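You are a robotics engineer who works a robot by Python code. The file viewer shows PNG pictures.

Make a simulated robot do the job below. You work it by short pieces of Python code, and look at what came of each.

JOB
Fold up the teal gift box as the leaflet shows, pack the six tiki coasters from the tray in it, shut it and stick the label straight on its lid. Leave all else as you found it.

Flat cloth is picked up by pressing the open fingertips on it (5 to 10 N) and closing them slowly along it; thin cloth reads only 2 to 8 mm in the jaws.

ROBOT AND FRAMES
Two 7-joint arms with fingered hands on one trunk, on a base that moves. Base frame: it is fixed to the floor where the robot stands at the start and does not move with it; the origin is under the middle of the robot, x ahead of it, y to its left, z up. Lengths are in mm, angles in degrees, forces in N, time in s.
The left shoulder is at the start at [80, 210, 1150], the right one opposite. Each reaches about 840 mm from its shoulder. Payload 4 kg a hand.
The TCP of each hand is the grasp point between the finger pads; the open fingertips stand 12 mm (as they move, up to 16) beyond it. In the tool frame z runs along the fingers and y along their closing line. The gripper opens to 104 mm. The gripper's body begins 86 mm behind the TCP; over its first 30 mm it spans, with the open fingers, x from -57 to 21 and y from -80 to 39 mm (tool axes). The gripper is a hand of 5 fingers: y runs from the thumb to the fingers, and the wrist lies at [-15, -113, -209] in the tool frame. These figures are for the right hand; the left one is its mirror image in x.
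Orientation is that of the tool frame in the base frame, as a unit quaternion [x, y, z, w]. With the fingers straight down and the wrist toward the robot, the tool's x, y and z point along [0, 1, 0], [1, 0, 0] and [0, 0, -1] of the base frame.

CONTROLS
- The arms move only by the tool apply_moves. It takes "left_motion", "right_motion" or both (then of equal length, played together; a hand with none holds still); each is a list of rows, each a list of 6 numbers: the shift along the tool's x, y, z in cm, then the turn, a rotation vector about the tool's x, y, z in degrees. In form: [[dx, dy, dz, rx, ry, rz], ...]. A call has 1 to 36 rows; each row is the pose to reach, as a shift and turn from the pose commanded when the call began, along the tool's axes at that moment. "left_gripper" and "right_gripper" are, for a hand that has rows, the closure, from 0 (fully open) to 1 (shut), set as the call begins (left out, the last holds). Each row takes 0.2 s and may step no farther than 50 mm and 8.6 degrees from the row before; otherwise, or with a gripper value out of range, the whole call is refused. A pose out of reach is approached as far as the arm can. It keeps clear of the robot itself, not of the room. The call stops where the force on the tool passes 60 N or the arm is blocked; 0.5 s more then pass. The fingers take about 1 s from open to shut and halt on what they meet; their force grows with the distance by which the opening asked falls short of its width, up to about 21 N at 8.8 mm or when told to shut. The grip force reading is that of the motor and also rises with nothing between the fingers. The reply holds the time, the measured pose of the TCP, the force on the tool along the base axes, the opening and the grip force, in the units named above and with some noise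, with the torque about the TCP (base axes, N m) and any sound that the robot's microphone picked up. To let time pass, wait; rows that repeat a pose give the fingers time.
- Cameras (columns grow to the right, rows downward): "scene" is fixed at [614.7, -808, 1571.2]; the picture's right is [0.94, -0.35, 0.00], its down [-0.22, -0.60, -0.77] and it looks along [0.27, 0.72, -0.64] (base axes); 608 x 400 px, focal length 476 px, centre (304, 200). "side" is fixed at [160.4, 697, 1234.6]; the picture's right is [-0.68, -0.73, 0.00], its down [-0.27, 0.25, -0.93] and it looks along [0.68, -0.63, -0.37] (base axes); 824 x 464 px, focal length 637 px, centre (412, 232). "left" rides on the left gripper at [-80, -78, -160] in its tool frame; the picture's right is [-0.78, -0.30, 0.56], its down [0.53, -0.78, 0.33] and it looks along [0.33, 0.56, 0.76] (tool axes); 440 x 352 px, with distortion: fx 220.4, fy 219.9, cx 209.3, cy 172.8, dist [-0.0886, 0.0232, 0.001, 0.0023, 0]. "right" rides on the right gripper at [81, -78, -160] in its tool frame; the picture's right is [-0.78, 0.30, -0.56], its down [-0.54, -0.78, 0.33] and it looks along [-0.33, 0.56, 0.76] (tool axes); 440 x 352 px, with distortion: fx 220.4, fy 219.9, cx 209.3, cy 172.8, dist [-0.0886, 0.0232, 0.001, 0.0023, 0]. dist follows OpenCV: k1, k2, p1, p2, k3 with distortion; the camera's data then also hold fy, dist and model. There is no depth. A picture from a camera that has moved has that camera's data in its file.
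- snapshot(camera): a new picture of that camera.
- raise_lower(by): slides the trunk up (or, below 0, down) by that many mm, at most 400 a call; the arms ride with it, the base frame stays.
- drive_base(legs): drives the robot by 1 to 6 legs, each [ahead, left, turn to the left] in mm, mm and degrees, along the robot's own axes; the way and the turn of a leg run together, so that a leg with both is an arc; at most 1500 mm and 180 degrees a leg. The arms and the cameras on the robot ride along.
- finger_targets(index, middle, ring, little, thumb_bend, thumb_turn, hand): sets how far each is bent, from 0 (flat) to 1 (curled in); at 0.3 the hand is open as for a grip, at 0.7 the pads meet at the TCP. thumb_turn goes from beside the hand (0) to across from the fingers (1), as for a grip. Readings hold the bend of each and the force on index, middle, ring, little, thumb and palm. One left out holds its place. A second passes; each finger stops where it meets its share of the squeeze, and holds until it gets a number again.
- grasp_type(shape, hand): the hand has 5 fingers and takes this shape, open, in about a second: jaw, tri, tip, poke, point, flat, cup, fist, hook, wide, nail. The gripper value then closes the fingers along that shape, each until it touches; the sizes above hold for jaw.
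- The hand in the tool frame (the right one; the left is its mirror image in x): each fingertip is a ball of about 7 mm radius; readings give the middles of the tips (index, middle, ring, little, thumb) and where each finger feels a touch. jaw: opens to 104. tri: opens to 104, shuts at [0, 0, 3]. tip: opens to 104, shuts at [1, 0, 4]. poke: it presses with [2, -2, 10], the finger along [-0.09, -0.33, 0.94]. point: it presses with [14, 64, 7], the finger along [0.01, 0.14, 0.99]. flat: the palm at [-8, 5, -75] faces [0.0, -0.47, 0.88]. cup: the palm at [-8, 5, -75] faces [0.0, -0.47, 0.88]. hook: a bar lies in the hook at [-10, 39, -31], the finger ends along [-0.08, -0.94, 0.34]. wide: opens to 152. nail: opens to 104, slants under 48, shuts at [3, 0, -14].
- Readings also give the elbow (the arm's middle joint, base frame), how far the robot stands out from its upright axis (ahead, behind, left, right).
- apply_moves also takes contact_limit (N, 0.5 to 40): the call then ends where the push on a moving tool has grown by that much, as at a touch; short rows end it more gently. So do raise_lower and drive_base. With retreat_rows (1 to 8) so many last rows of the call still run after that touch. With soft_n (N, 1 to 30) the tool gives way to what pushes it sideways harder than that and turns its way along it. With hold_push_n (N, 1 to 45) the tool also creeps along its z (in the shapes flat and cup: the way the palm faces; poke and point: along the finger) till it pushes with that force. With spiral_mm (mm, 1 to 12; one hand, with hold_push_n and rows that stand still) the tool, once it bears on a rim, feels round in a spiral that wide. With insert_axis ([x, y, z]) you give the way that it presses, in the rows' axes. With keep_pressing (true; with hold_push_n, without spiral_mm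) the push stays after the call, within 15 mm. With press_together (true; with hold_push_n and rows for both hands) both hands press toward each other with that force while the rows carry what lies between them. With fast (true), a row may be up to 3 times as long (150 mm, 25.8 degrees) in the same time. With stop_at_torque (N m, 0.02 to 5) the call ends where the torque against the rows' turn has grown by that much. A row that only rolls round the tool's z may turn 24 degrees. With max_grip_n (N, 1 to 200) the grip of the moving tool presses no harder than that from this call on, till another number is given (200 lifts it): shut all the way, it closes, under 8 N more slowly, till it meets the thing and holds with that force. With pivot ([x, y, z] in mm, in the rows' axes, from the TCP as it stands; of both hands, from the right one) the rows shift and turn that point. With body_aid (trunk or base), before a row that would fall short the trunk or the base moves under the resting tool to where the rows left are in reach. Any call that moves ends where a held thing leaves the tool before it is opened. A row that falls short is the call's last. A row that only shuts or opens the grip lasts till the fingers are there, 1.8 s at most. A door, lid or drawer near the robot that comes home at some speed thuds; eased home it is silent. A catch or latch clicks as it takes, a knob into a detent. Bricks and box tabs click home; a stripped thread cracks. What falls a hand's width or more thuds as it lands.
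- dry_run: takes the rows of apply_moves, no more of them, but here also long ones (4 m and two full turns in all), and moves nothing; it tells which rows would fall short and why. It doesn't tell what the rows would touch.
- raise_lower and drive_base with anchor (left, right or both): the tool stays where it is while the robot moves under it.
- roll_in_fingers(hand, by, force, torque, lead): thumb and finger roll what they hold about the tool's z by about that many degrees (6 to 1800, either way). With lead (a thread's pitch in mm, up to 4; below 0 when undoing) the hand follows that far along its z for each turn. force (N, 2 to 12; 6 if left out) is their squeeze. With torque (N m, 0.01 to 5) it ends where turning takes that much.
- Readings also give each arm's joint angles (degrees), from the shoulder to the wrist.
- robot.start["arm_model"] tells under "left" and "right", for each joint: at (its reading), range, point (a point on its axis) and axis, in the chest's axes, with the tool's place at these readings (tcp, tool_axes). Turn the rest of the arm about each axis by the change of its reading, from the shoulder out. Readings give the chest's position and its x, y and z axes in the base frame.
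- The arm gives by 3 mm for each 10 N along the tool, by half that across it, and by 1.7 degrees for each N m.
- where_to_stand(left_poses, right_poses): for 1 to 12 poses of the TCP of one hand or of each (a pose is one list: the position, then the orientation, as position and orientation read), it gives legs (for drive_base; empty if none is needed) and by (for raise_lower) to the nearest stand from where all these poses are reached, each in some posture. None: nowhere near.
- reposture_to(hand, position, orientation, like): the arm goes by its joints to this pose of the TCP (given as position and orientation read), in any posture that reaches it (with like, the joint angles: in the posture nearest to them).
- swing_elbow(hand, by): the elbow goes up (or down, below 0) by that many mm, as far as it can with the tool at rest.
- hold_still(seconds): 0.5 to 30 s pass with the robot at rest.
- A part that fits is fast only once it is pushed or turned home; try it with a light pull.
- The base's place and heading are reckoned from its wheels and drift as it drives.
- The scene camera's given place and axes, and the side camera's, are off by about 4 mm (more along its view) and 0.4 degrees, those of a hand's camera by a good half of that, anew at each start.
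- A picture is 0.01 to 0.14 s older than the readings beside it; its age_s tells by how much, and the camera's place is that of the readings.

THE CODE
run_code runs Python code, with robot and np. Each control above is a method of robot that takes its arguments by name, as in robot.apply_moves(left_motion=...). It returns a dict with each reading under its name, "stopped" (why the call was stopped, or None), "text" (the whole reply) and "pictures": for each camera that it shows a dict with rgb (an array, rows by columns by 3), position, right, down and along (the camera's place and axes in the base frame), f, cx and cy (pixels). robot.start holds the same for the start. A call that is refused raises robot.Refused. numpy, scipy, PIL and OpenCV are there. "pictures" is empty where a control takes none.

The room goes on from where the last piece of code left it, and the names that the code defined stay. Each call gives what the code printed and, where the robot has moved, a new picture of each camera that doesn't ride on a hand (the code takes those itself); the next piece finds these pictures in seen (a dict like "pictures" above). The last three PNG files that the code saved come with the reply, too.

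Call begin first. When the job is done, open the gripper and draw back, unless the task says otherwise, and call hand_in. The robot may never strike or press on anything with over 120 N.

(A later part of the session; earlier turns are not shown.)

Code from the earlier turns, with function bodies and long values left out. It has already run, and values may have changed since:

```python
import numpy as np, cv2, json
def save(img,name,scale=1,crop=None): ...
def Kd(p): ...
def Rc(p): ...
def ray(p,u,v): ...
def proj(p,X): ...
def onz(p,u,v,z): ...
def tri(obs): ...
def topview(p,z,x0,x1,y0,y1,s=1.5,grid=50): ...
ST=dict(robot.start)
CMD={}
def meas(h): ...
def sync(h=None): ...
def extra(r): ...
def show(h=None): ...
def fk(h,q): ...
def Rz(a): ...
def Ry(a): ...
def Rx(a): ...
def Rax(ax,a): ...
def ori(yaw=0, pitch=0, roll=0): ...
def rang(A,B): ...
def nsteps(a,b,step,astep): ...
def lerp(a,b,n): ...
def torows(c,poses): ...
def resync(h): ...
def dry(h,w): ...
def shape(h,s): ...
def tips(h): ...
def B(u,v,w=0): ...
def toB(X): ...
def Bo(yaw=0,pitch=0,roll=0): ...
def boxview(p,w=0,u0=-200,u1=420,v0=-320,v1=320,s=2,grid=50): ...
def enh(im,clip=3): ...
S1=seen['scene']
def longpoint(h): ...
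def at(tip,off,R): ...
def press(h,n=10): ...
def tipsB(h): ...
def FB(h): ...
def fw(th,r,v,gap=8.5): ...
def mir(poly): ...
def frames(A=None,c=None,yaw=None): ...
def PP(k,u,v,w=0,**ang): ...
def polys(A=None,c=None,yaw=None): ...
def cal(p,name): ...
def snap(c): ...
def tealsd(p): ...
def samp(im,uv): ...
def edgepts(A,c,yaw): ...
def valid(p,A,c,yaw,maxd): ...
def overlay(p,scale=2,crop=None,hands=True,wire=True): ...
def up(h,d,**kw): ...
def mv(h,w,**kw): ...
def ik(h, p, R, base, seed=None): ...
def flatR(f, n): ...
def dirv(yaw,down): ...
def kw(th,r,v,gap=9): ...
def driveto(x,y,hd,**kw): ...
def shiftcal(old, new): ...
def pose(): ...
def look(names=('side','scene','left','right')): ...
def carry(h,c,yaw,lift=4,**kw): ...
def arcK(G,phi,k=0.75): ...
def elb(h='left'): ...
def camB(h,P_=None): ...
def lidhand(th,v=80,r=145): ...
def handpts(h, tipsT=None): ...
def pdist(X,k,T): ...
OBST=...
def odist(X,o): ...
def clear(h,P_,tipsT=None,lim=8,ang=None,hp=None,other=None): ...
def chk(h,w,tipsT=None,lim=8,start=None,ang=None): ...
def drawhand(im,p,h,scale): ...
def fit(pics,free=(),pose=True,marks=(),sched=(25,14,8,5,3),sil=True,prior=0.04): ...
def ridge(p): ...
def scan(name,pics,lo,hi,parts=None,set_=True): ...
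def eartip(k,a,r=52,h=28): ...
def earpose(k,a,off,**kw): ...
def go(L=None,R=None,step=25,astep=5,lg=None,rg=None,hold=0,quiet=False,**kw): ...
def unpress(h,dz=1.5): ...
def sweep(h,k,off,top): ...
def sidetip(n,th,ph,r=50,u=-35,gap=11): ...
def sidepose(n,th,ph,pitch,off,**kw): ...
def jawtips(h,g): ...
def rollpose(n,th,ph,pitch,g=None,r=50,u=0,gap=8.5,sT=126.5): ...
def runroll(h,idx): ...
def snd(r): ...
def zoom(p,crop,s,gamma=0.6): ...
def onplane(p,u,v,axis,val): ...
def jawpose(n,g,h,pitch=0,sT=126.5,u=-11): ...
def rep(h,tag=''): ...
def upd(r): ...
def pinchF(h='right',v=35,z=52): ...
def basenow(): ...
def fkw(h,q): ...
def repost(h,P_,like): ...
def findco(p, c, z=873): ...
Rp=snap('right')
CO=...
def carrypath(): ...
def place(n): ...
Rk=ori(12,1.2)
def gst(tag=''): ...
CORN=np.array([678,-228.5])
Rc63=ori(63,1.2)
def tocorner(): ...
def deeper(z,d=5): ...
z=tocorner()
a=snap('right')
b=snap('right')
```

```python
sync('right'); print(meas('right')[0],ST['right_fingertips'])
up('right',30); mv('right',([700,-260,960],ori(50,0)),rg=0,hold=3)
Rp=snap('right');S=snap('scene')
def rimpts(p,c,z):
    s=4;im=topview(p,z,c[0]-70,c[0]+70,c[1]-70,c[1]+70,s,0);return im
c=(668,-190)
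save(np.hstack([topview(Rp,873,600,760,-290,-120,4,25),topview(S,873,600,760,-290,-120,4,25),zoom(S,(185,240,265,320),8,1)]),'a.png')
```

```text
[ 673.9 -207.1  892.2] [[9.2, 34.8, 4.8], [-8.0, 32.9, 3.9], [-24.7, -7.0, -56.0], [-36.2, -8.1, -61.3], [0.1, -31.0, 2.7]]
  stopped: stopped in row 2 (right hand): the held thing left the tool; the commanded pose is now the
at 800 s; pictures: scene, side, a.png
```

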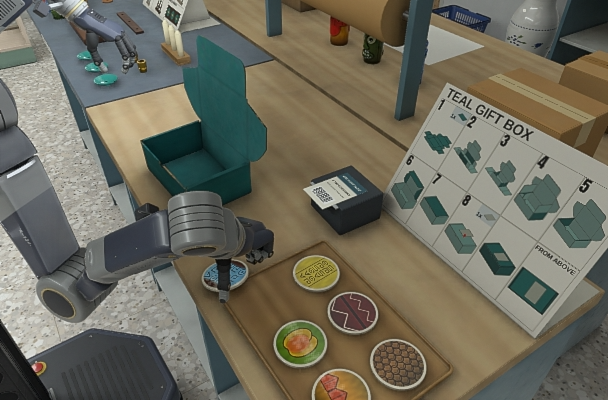

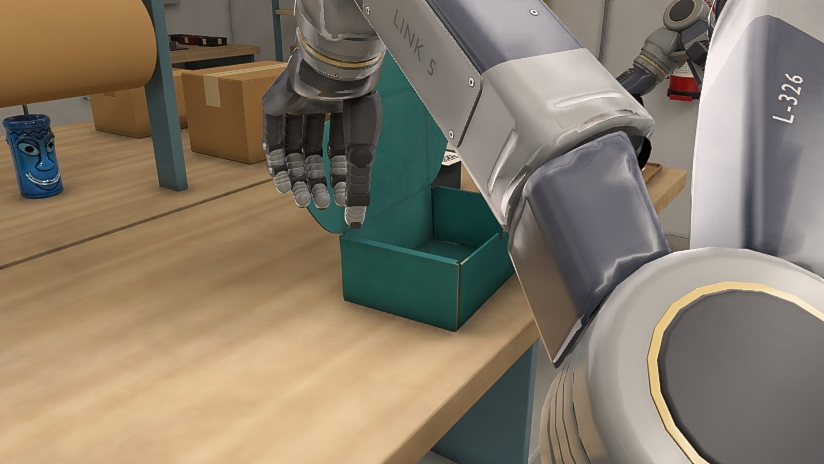

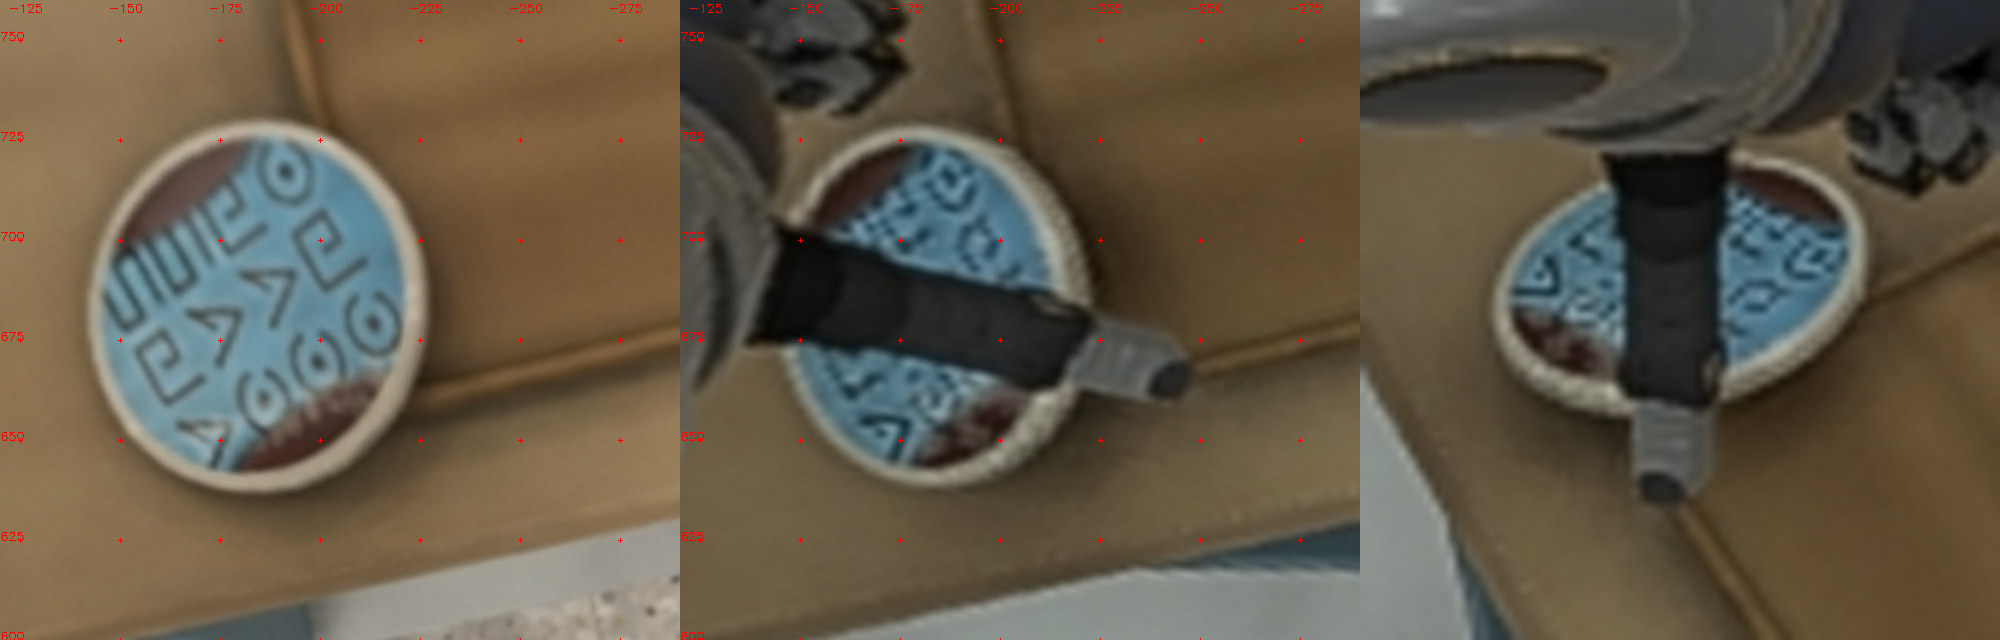

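```python
Rk=ori(13.6,1.2,-10); nrm=-Rk[:,2]; T0=np.array([684.3,-183.5,874.2])
mv('right',(T0+nrm*50,Rk),hold=2); mv('right',(T0+nrm*15,Rk),step=8,hold=2); print(meas('right')[0]-CMD['right'][0],ST['right_gripper_width'])
r=mv('right',(T0,Rk),step=2,contact_limit=2.5,hold=1); print(meas('right')[0],ST['right_finger forces'])
a=snap('right')
mv('right',CMD['right'],rg=1,max_grip_n=10,hold=8); gst('shut'); print(ST['right_fingertips'])
mv('right',[(T0+[0,0,10],Rk),([670,-115,886],ori(13.6,1.2))],step=6,astep=2,hold=3); gst('lift')
b=snap('right')
save(np.hstack([zoom(a,(110,120,290,310),4,1),zoom(b,(110,120,290,310),4,1)]),'a.png')
```

```text
[-0.3  1.1  0.1] 103.0
[ 684.7 -184.   873.9] [0.0, 0.0, 0.1, 0.0, 0.0, 0.0]
shut z 874.0 w 87.9 ff [2.6, 6.2, 0.0, 8.8] touch [[8.2, 44.6, -0.5], [-8.1, 44.2, 3.5], None, [0.2, -43.5, 1.7]] Fz -0.02
[[9.3, 51.4, 5.5], [-7.8, 49.8, 4.5], [-25.4, -4.7, -64.8], [-37.0, -5.7, -70.8], [1.1, -49.8, 3.4]]
lift z 885.4 w 87.9 ff [2.6, 6.1, 0.1, 8.9] touch [[8.0, 44.6, -0.8], [-8.3, 45.1, 4.3], None, [-0.9, -43.5, 0.7]] Fz -0.64
at 812 s; pictures: scene, side, a.png
```

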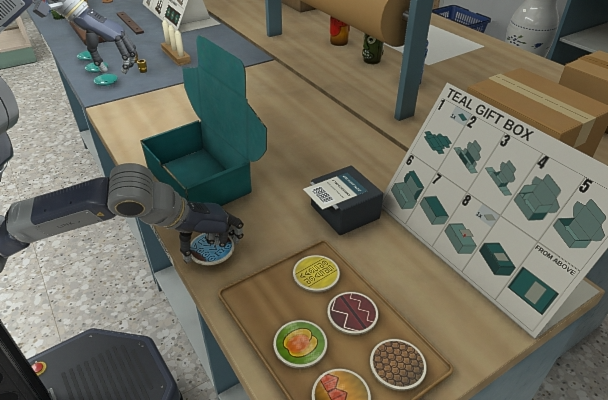

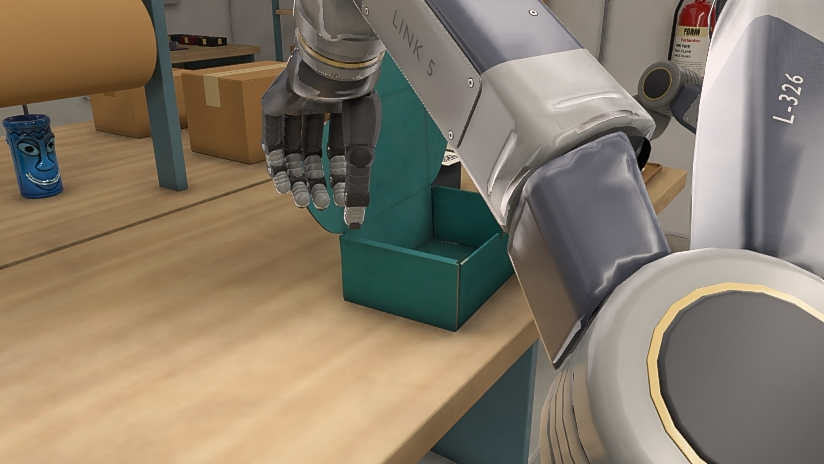

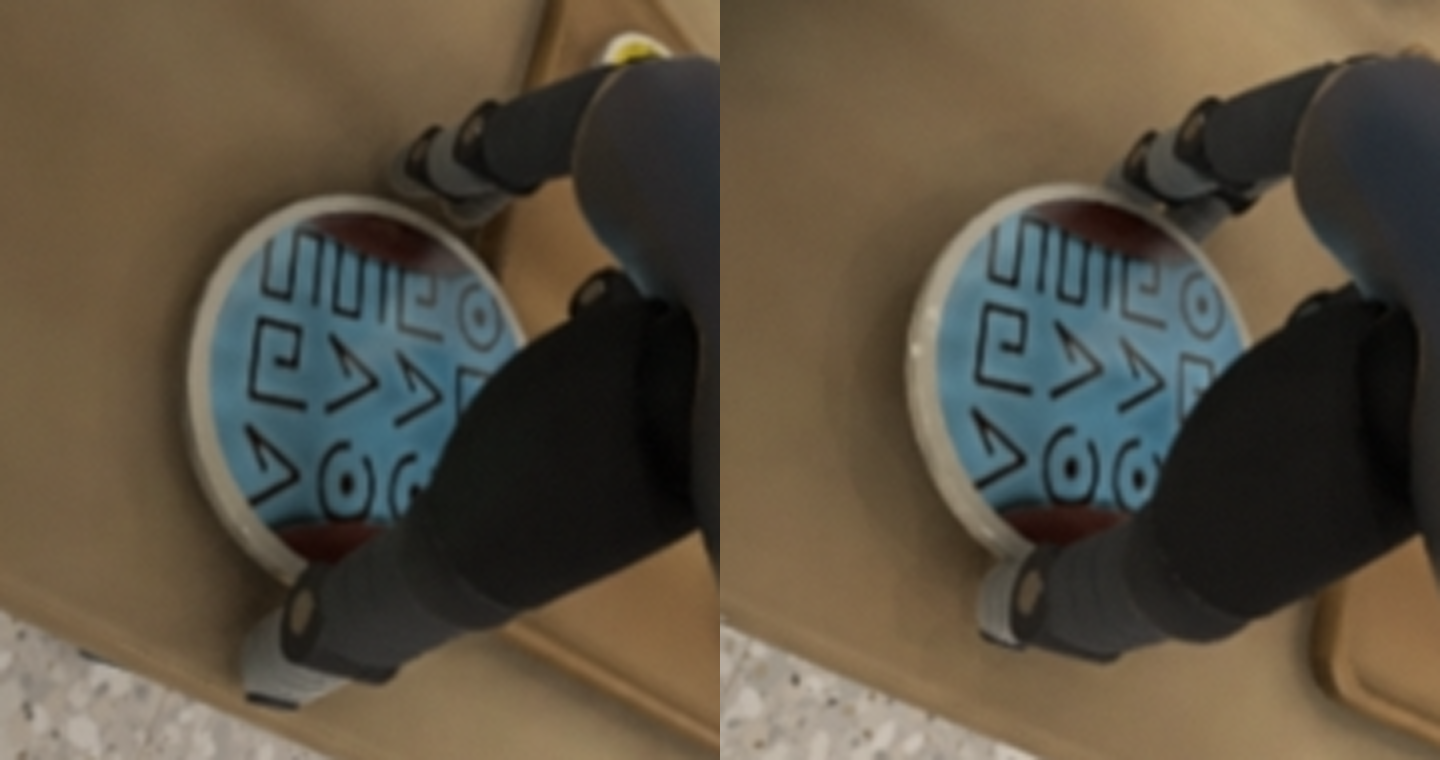

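```python
z=879
for i in range(5):
    r=mv('right',[([720,-90,z],ori(70,1.2)),([665,-110,z+8],ori(20,1.2)),([670,-115,z],ori(13.6,1.2))],step=15,astep=5,hold=2); gst(i)
    if r['stopped']: break
c=snap('right')
save(np.hstack([zoom(b,(110,120,290,310),4,1),zoom(c,(110,120,290,310),4,1)]),'a.png')
```

```text
0 z 876.2 w 87.9 ff [2.2, 5.9, 0.1, 8.2] touch [[7.1, 44.2, 0.1], [-8.1, 43.9, 4.2], None, [-0.3, -44.4, 1.0]] Fz -0.42
1 z 878.3 w 87.3 ff [3.8, 5.4, 0.0, 9.2] touch [[7.7, 44.4, 1.9], [-7.4, 43.6, 4.4], None, [0.7, -45.2, 1.1]] Fz -0.9
2 z 876.5 w 87.6 ff [2.3, 6.5, 0.0, 8.8] touch [[7.3, 43.5, 2.3], [-8.3, 44.3, 4.1], None, [0.1, -45.6, 1.0]] Fz -1.02
3 z 878.0 w 87.6 ff [2.1, 6.1, 0.0, 8.3] touch [[7.6, 43.6, 2.2], [-8.2, 43.5, 3.5], None, [0.0, -45.0, 1.6]] Fz -1.14
4 z 878.6 w 87.6 ff [2.0, 6.2, 0.0, 8.3] touch [[6.8, 43.6, 1.6], [-8.1, 43.9, 4.2], None, [-0.7, -44.6, 0.8]] Fz -0.91
at 839 s; pictures: scene, side, a.png
```

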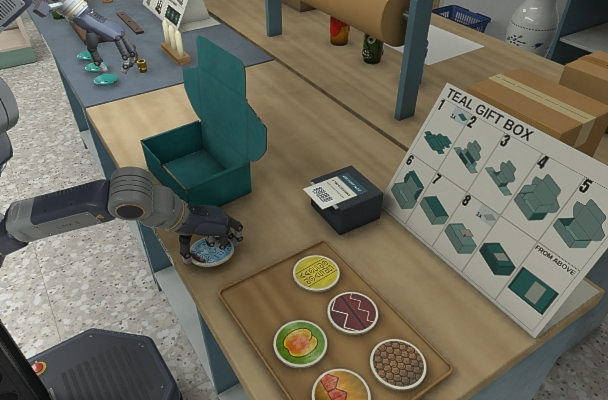

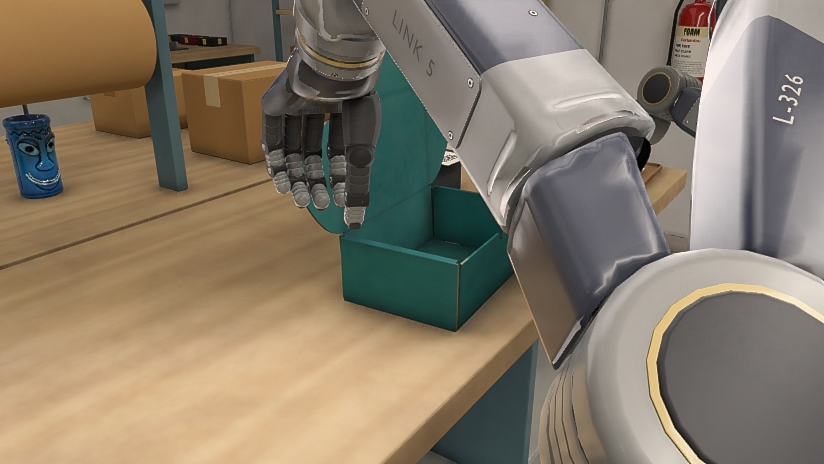

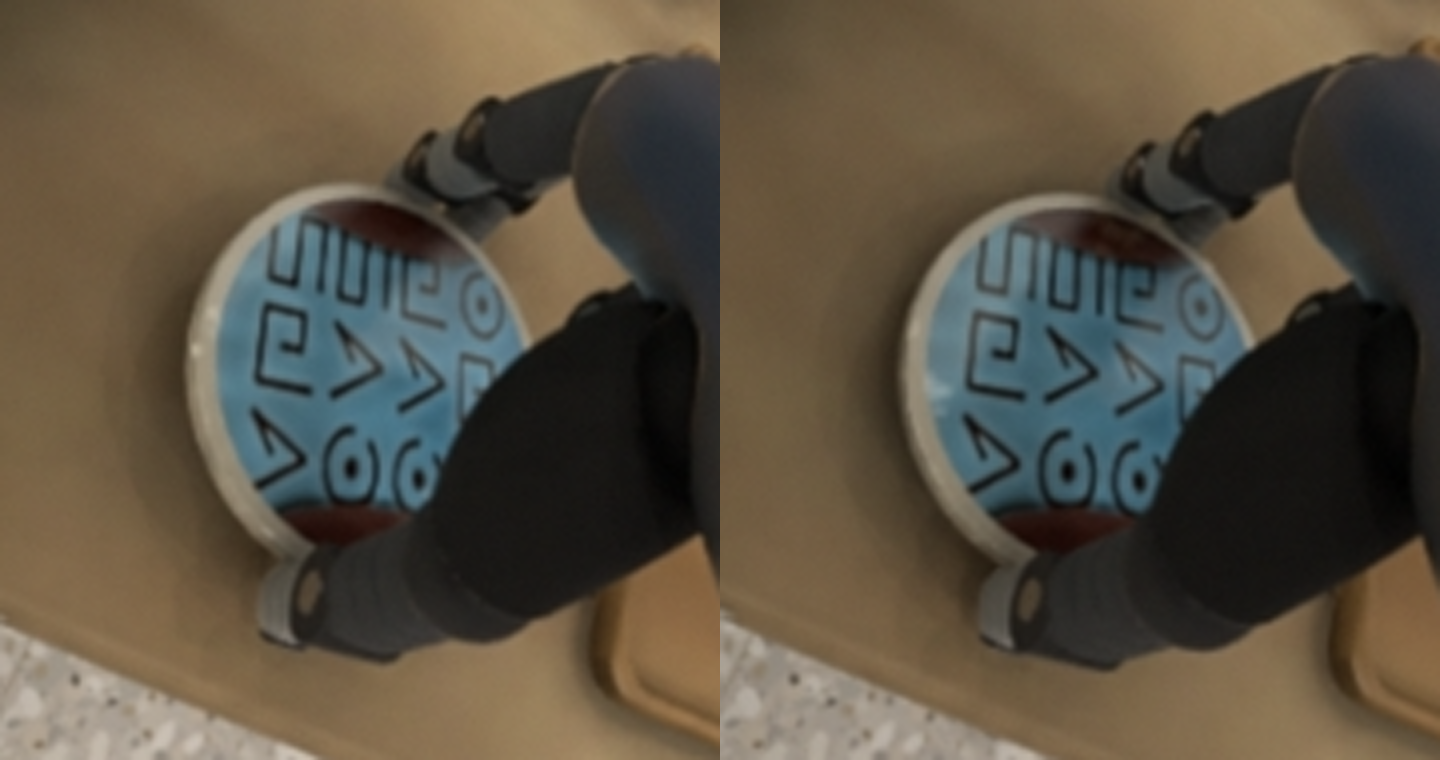

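```python
Rb_=Bo(68,1.2); PU,PV=6,0
def place(n,zlow=893):
    p,R=CMD['right']
    w=[(np.r_[B(-30,-225)[:2],zlow],Rb_),(B(-20,-205,112),Rb_),(B(PU,PV,112),Rb_)]
    chk('right',w+[(B(PU,PV,14+7.5*n),Rb_)],lim=6)
    for x in w:
        r=mv('right',x,step=14,astep=4)
        if r['stopped'] or ST['right_gripper_width']<84: print('LOST'); return False
    mv('right',(B(PU,PV,8+7.5*n+16),Rb_),step=10,hold=2); gst('above'); print(toB(meas('right')[0]))
    r=mv('right',(B(PU,PV,7.3*n+2),Rb_),step=1.5,contact_limit=2.5); print('down',toB(meas('right')[0]),ST['right_ft_force'],ST['right_gripper_width'])
    mv('right',CMD['right'],rg=0.0,hold=5); print('open',ST['right_gripper_width'],ST['right_finger forces'])
    mv('right',(B(PU,PV,115),Rb_),step=12); return True
place(0); print(ST['right_joint angles'])
save(np.hstack([overlay(snap('left'),1.5),overlay(snap('right'),1.5)]),'a.png')
```

```text
seg 3 {'base': (0, 'index3'), 'table': (3, 'index3')}
above z 883.5 w 88.6 ff [1.0, 6.9, 0.0, 8.0] touch [[6.6, 45.0, 3.3], [-7.6, 44.9, 4.3], None, [-1.4, -44.4, 2.4]] Fz -0.8
[ 8.8  0.7 21.5]
  stopped: stopped in row 9 (right hand): the force on the tool changed by as much as was asked; the 
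down [ 7.7 -0.9 13.2] [-0.1, 0.3, -1.3] 86.9
open 98.3 [0.0, 0.1, 0.1, 0.1, 0.0, 0.0]
[14.8, 33.7, -36.1, 97.4, 46.7, -92.4, -32.8]
at 857 s; pictures: scene, side, a.png
```

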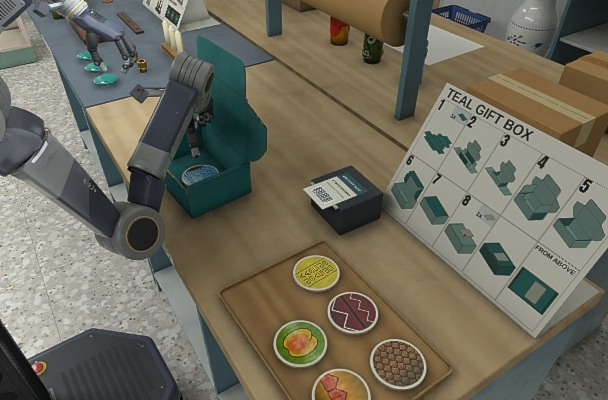

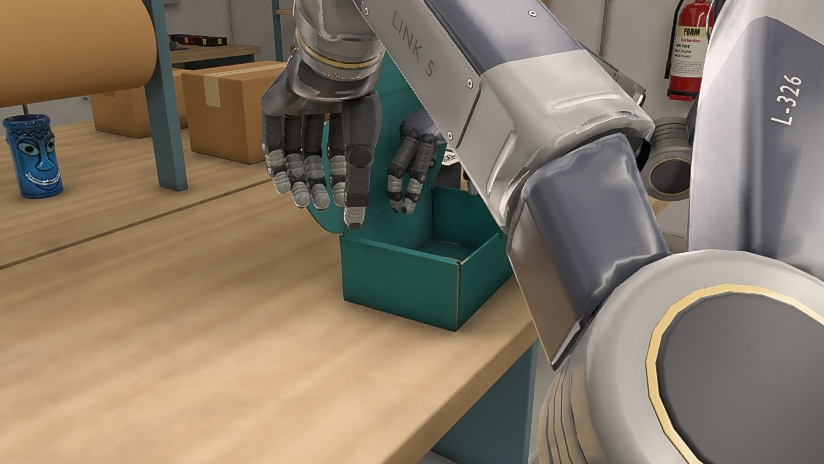

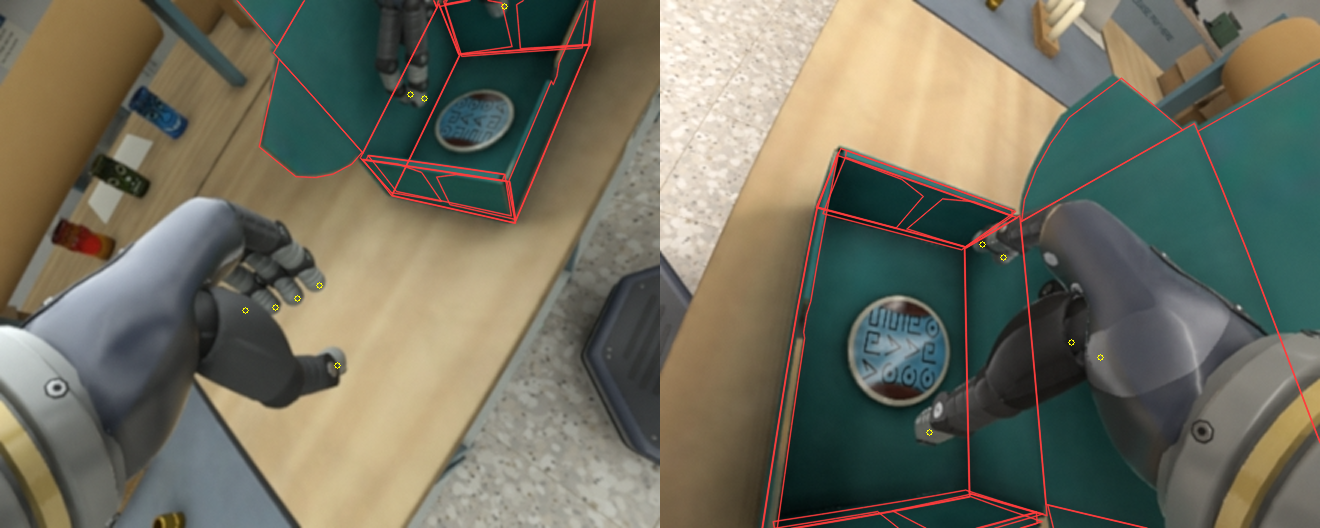

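```python
import inspect
pics=look()
save(pics[0]['rgb'],'a.png',1.5);save(pics[1]['rgb'],'b.png',2);save(pics[3]['rgb'],'c.png',2)
```

```text
at 857 s; pictures: a.png, b.png, c.png
```

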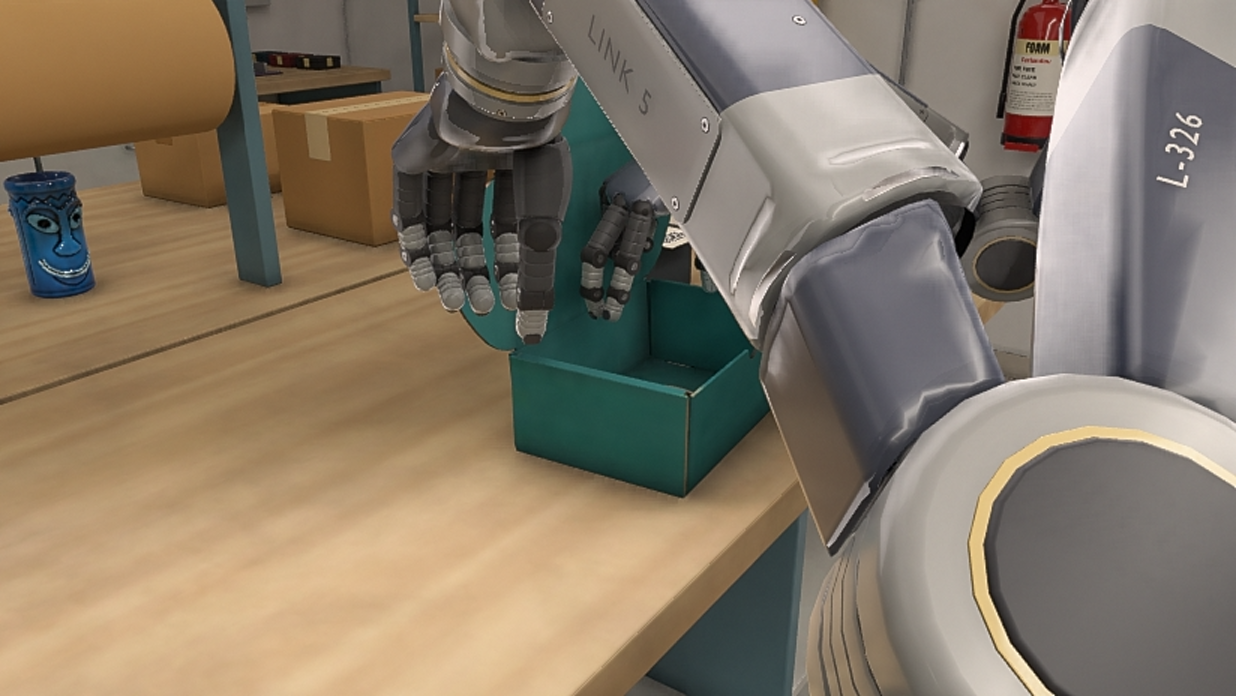

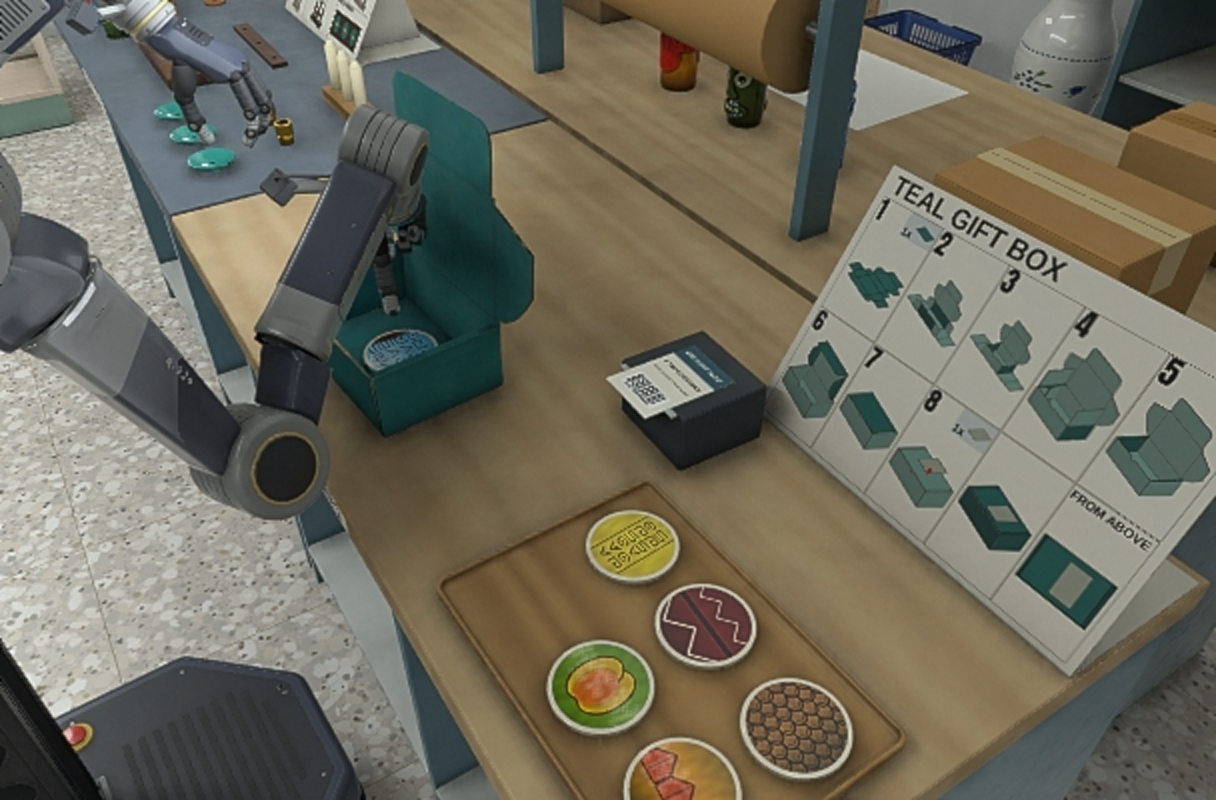

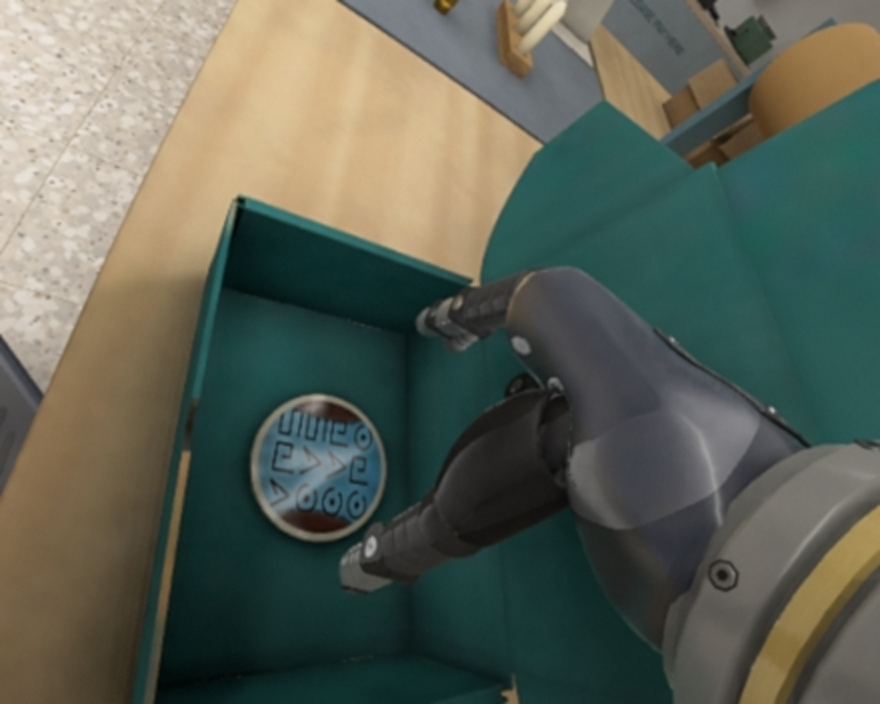

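```python
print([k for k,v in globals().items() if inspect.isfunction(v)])
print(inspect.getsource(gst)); print(Rb_,Rc63,PU,PV,OBST)
print(ST['right_fingertips'])
Rp=ori(-31,1.2)
w=[(B(-20,-205,125),Rb_),([720,-250,985],ori(10,1.2)),([800,-330,985],Rp)]
chk('right',w)
```

```text
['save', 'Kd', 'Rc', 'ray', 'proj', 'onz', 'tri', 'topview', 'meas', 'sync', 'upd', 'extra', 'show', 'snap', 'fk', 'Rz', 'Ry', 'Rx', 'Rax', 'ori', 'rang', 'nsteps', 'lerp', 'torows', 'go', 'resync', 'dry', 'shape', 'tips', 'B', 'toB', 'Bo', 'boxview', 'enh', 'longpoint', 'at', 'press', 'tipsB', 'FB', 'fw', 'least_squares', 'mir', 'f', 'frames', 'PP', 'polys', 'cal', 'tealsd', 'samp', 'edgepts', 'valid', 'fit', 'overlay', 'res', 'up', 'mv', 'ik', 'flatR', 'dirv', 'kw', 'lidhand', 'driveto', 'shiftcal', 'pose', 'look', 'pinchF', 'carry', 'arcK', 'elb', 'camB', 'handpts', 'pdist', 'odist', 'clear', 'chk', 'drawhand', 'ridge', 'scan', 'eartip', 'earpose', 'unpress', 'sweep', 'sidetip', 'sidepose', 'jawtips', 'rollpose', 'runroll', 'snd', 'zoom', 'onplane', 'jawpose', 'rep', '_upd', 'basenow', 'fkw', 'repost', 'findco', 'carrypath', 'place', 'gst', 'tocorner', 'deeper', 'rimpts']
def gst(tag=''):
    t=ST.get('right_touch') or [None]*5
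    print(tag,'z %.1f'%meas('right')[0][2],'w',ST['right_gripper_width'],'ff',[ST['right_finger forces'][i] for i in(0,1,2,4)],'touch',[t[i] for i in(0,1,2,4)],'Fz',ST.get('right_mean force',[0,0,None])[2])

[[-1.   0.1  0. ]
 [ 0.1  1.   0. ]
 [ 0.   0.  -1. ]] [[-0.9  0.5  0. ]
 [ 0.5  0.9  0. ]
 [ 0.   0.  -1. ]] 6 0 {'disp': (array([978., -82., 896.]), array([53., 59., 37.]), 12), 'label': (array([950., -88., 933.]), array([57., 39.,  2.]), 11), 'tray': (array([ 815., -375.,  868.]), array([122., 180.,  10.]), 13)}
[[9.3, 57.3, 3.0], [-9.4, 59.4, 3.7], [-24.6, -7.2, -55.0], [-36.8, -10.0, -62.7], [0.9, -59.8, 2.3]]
at 857 s; pictures: scene, side
```

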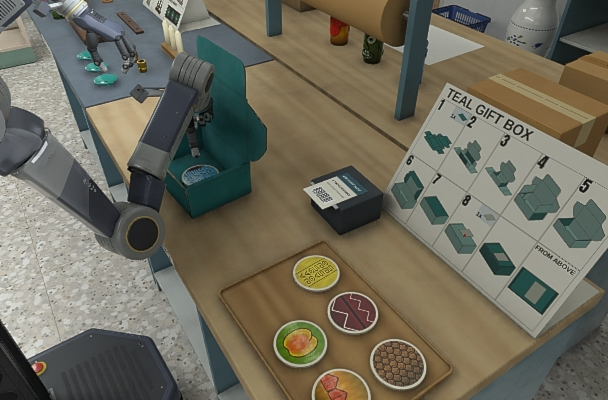

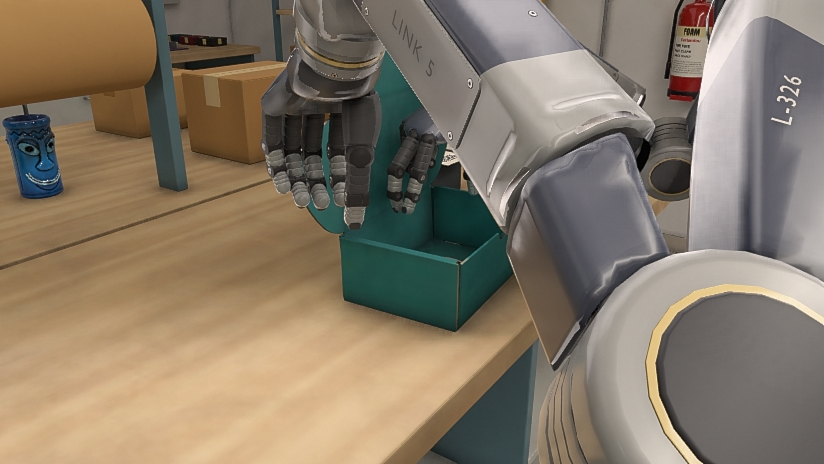

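```python
mv('right',w,step=30,astep=6)
mv('right',([850,-400,960],Rp),step=30,hold=2)
p=snap('right'); ps=snap('scene')
for k in CO:
    if k!='blue': print(k,CO[k],findco(p,CO[k]),findco(ps,CO[k]))
save(p['rgb'],'a.png',2); save(topview(p,873,640,1000,-560,-140,2),'b.png'); show('right')
```

```text
yellow (846.5, -236.5) (array([ 846., -240.]), 26.0) (array([ 849., -237.]), 20.8)
green (765.5, -372) (array([ 766.5, -373.5]), 44.3) (array([ 766.5, -372. ]), 60.0)
maroon (874.5, -345) (array([ 873.5, -346. ]), 59.0) (array([ 877., -345.]), 39.6)
orange (792.5, -480.5) (array([ 792., -481.]), 33.4) (array([ 796., -480.]), 33.5)
brown (900.5, -461.5) (array([ 899.5, -462.5]), 57.8) (array([ 902. , -462.5]), 60.0)
right p [ 847.4 -401.4  959.2] F [0.6, 0.1, -1.1] T [-0.01, 0.02, -0.02] w 98.3 ff [0.0, 0.0, 0.1, 0.0, 0.0, 0.1] q [60.8, 37.4, -20.1, 82.5, 8.6, -79.4, 7.6]
at 865 s; pictures: scene, side, a.png, b.png
```

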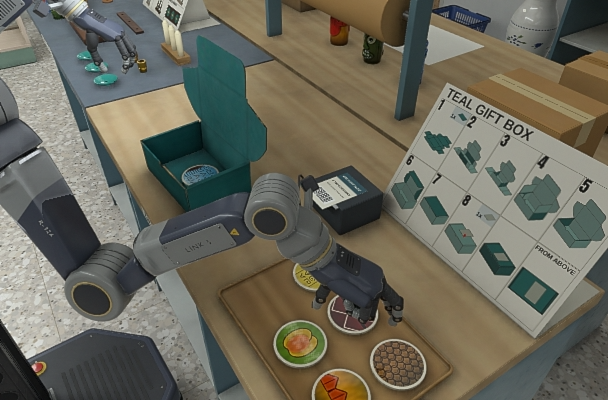

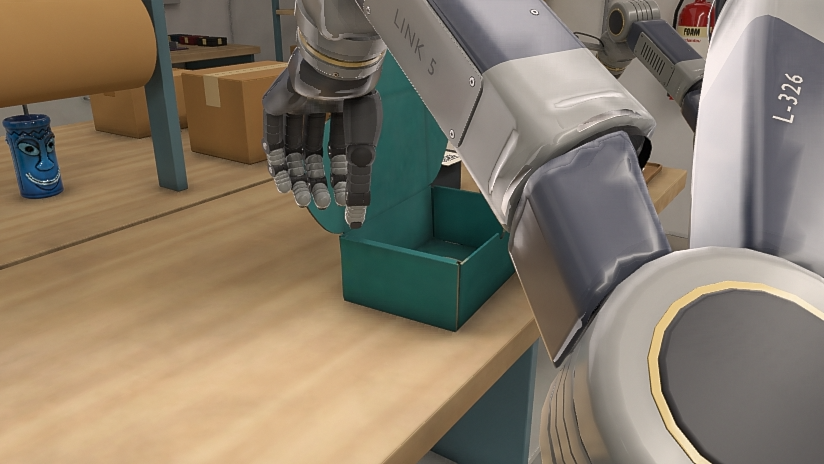

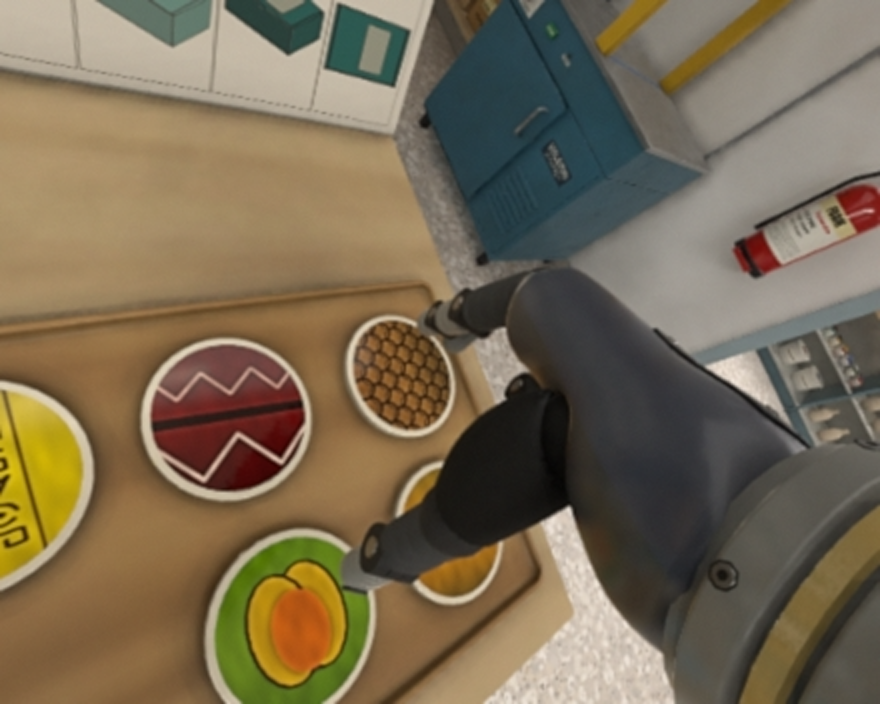

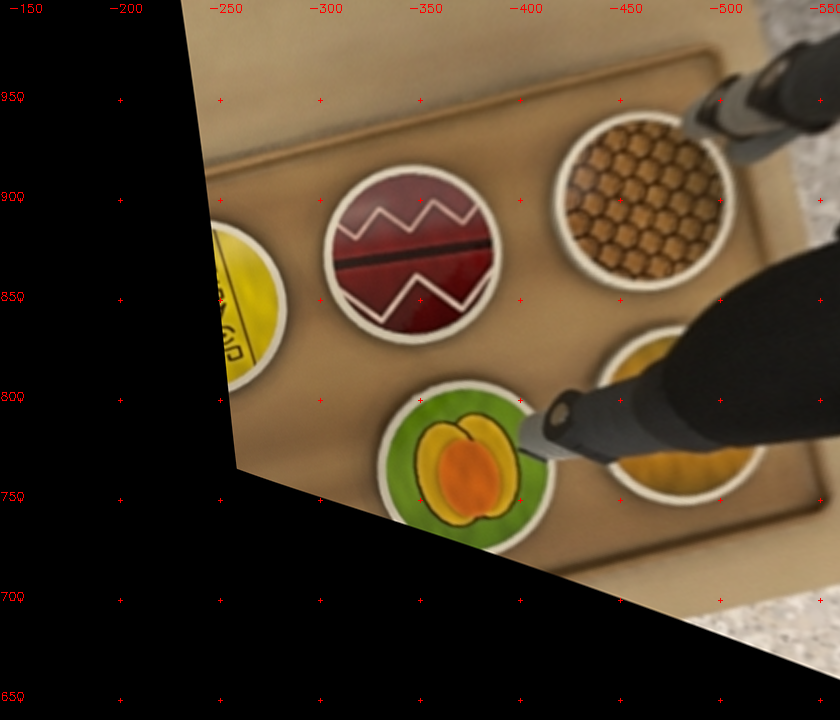

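```python
CO.update(yellow=(847,-237.5),green=(766,-373),maroon=(873.5,-346),orange=(792.5,-481),brown=(899.5,-462.5))
for nm,y in(('orange',59),('orange',50),('green',59),('brown',-15),('maroon',-15),('maroon',59),('yellow',59),('yellow',-15)):
    print(nm,y,dry('right',[([*CO[nm],900],ori(y,1.2)),([*CO[nm],873],ori(y,1.2))]).split('\n')[0][:150])
im=topview(p,871,700,1000,-560,-300,3,0)
TR=np.array([[657.5,-216],[893,-160],[976,-497],[747,-552]])
def px(x,y): return (int((-300-y)*3),int((1000-x)*3))
for nm,y in(('orange',59),('brown',-15)):
    R=ori(y,1.2)
    for t in (0,1,4):
        q=np.r_[CO[nm],874]+R@np.array(ST['right_fingertips'][t]); cv2.circle(im,px(q[0],q[1]),21,(0,0,255),1)
save(im,'a.png')
```

```text
orange 59 right hand would fall short: row 2 (row 2: joint 4 at its end (1 is at the shoulder); short by 10.0 mm and 0.0 degrees; the last pose is in reach with
orange 50 every row is in reach
green 59 every row is in reach
brown -15 every row is in reach
maroon -15 every row is in reach
maroon 59 every row is in reach
yellow 59 every row is in reach
yellow -15 every row is in reach
at 865 s; pictures: scene, side, a.png
```

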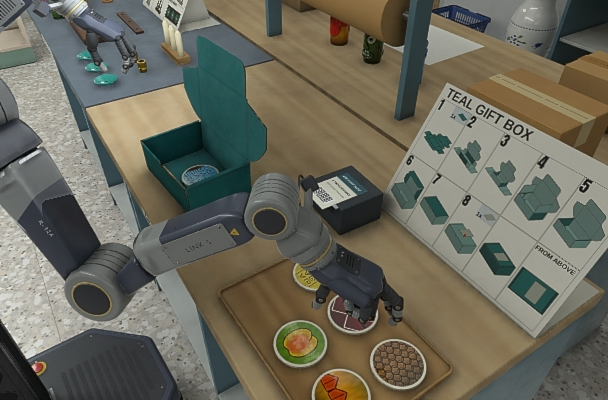

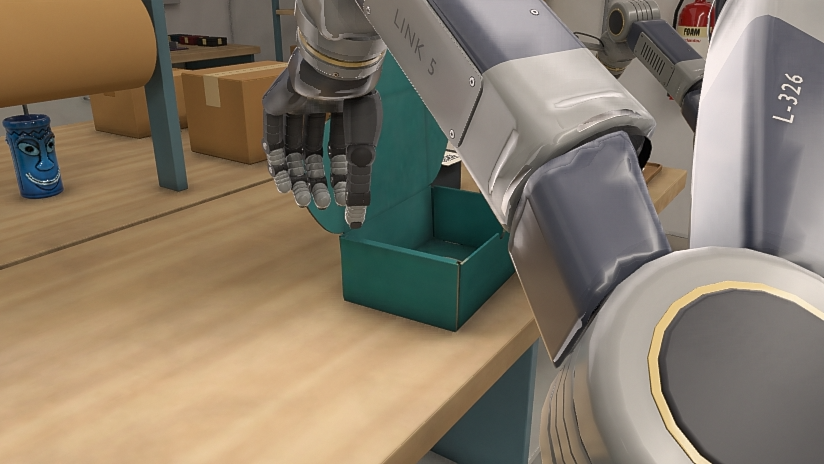

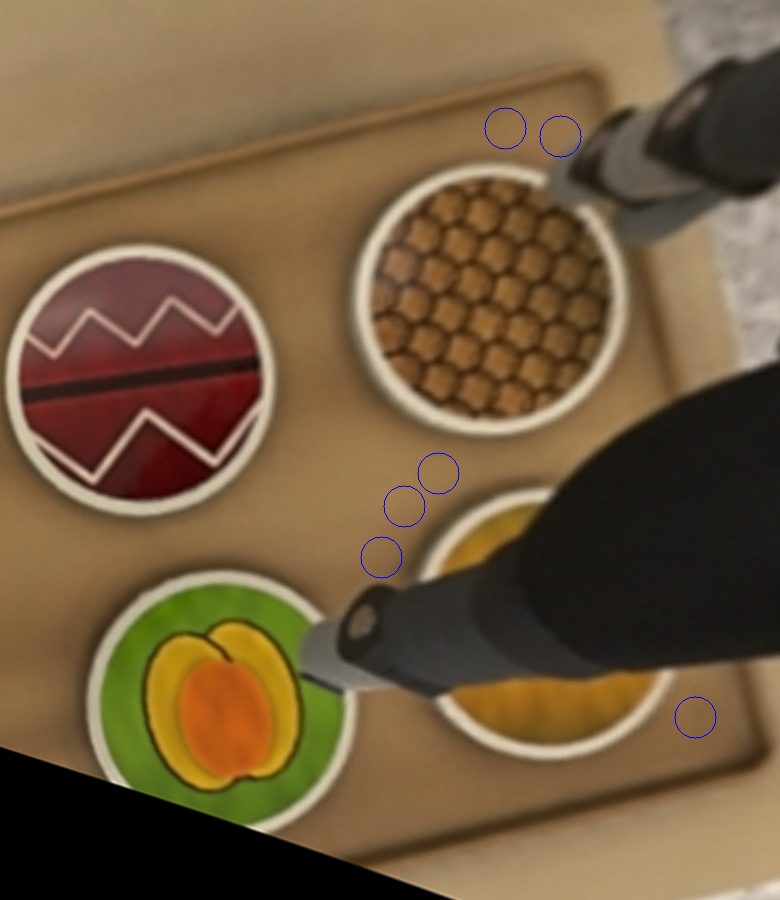

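```python
def servo(P,R,h='right',n=2,**kw):
    P=np.array(P,float); mv(h,(P,R),hold=2,**kw)
    for i in range(n):
        e=P-meas(h)[0]
        if np.linalg.norm(e[:2])<0.7: break
        mv(h,(CMD[h][0]+[e[0],e[1],0],R),hold=2)
    return meas(h)[0]-CMD[h][0]
def pick(c,yaw):
    R=ori(yaw,1.2); e=servo([c[0],c[1],888],R,step=20,rg=0.0); print('at',meas('right')[0],'err',e)
    p=CMD['right'][0].copy()
    r=mv('right',([p[0],p[1],870],R),step=1.2,contact_limit=2.5); z=meas('right')[0][2]; print('touch',meas('right')[0],ST['right_finger forces'])
    if z>877: print('HIGH'); return None
    CMD['right']=(np.r_[p[:2],CMD['right'][0][2]],CMD['right'][1]) if False else CMD['right']
    mv('right',CMD['right'],rg=1,max_grip_n=10,hold=8,hold_push_n=4); gst('shut')
    return e
def hop(c,yaw,e=np.zeros(3),zh=890,zl=877):
    R=ori(yaw,1.2); p,R0=CMD['right']; t=np.array(c,float)-e[:2]
    r=mv('right',[([p[0],p[1],zh],R0),([t[0],t[1],zh],R)],step=12,astep=4,hold=2); gst('over'); print(meas('right')[0])
    if r['stopped'] or ST['right_gripper_width']<80: print('LOST'); return None
    d=np.array(c)-meas('right')[0][:2]; t=t+d
    r=mv('right',[([t[0],t[1],zh-3],R),([t[0],t[1],zl],R)],step=1.5,contact_limit=2.5); z=meas('right')[0].copy(); gst('down'); print(z)
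    mv('right',CMD['right'],rg=0,hold=5); print('open',ST['right_gripper_width'],ST['right_finger forces'],meas('right')[0])
    return z
mv('right',([*CO['brown'],910],ori(-19,1.2)),step=20)
e=pick(CO['brown'],-19)
if e is not None:
    z=hop(CO['maroon'],-24,e)
    save(snap('right')['rgb'],'a.png',2)
```

```text
at [ 899.9 -461.1  888.6] err [-2.   0.7  0.6]
  stopped: stopped in row 13 (right hand): the force on the tool changed by as much as was asked; the
touch [ 900.1 -461.7  874.2] [0.0, 0.0, 0.0, 0.0, 0.4, 0.0]
shut z 876.3 w 90.1 ff [0.8, 7.7, 0.0, 10.3] touch [[7.3, 44.0, 6.7], [-8.3, 43.4, 5.5], None, [0.6, -48.9, 4.3]] Fz 4.33
over z 890.7 w 90.2 ff [1.0, 5.9, 0.0, 7.6] touch [[6.6, 42.3, 5.5], [-7.9, 42.8, 5.9], None, [0.0, -46.6, 2.1]] Fz -0.76
[ 874.4 -345.7  890.7]
  stopped: stopped in row 7 (right hand): the force on the tool changed by as much as was asked; the 
down z 884.3 w 90.1 ff [0.9, 7.0, 0.0, 7.9] touch [[6.9, 41.4, 5.4], [-7.3, 41.3, 5.6], None, [-0.1, -47.1, 2.4]] Fz None
[ 875.7 -346.2  884.3]
open 103.1 [0.1, 0.0, 0.1, 0.0, 0.0, 0.0] [ 875.8 -347.4  883.6]
at 882 s; pictures: scene, side, a.png
```

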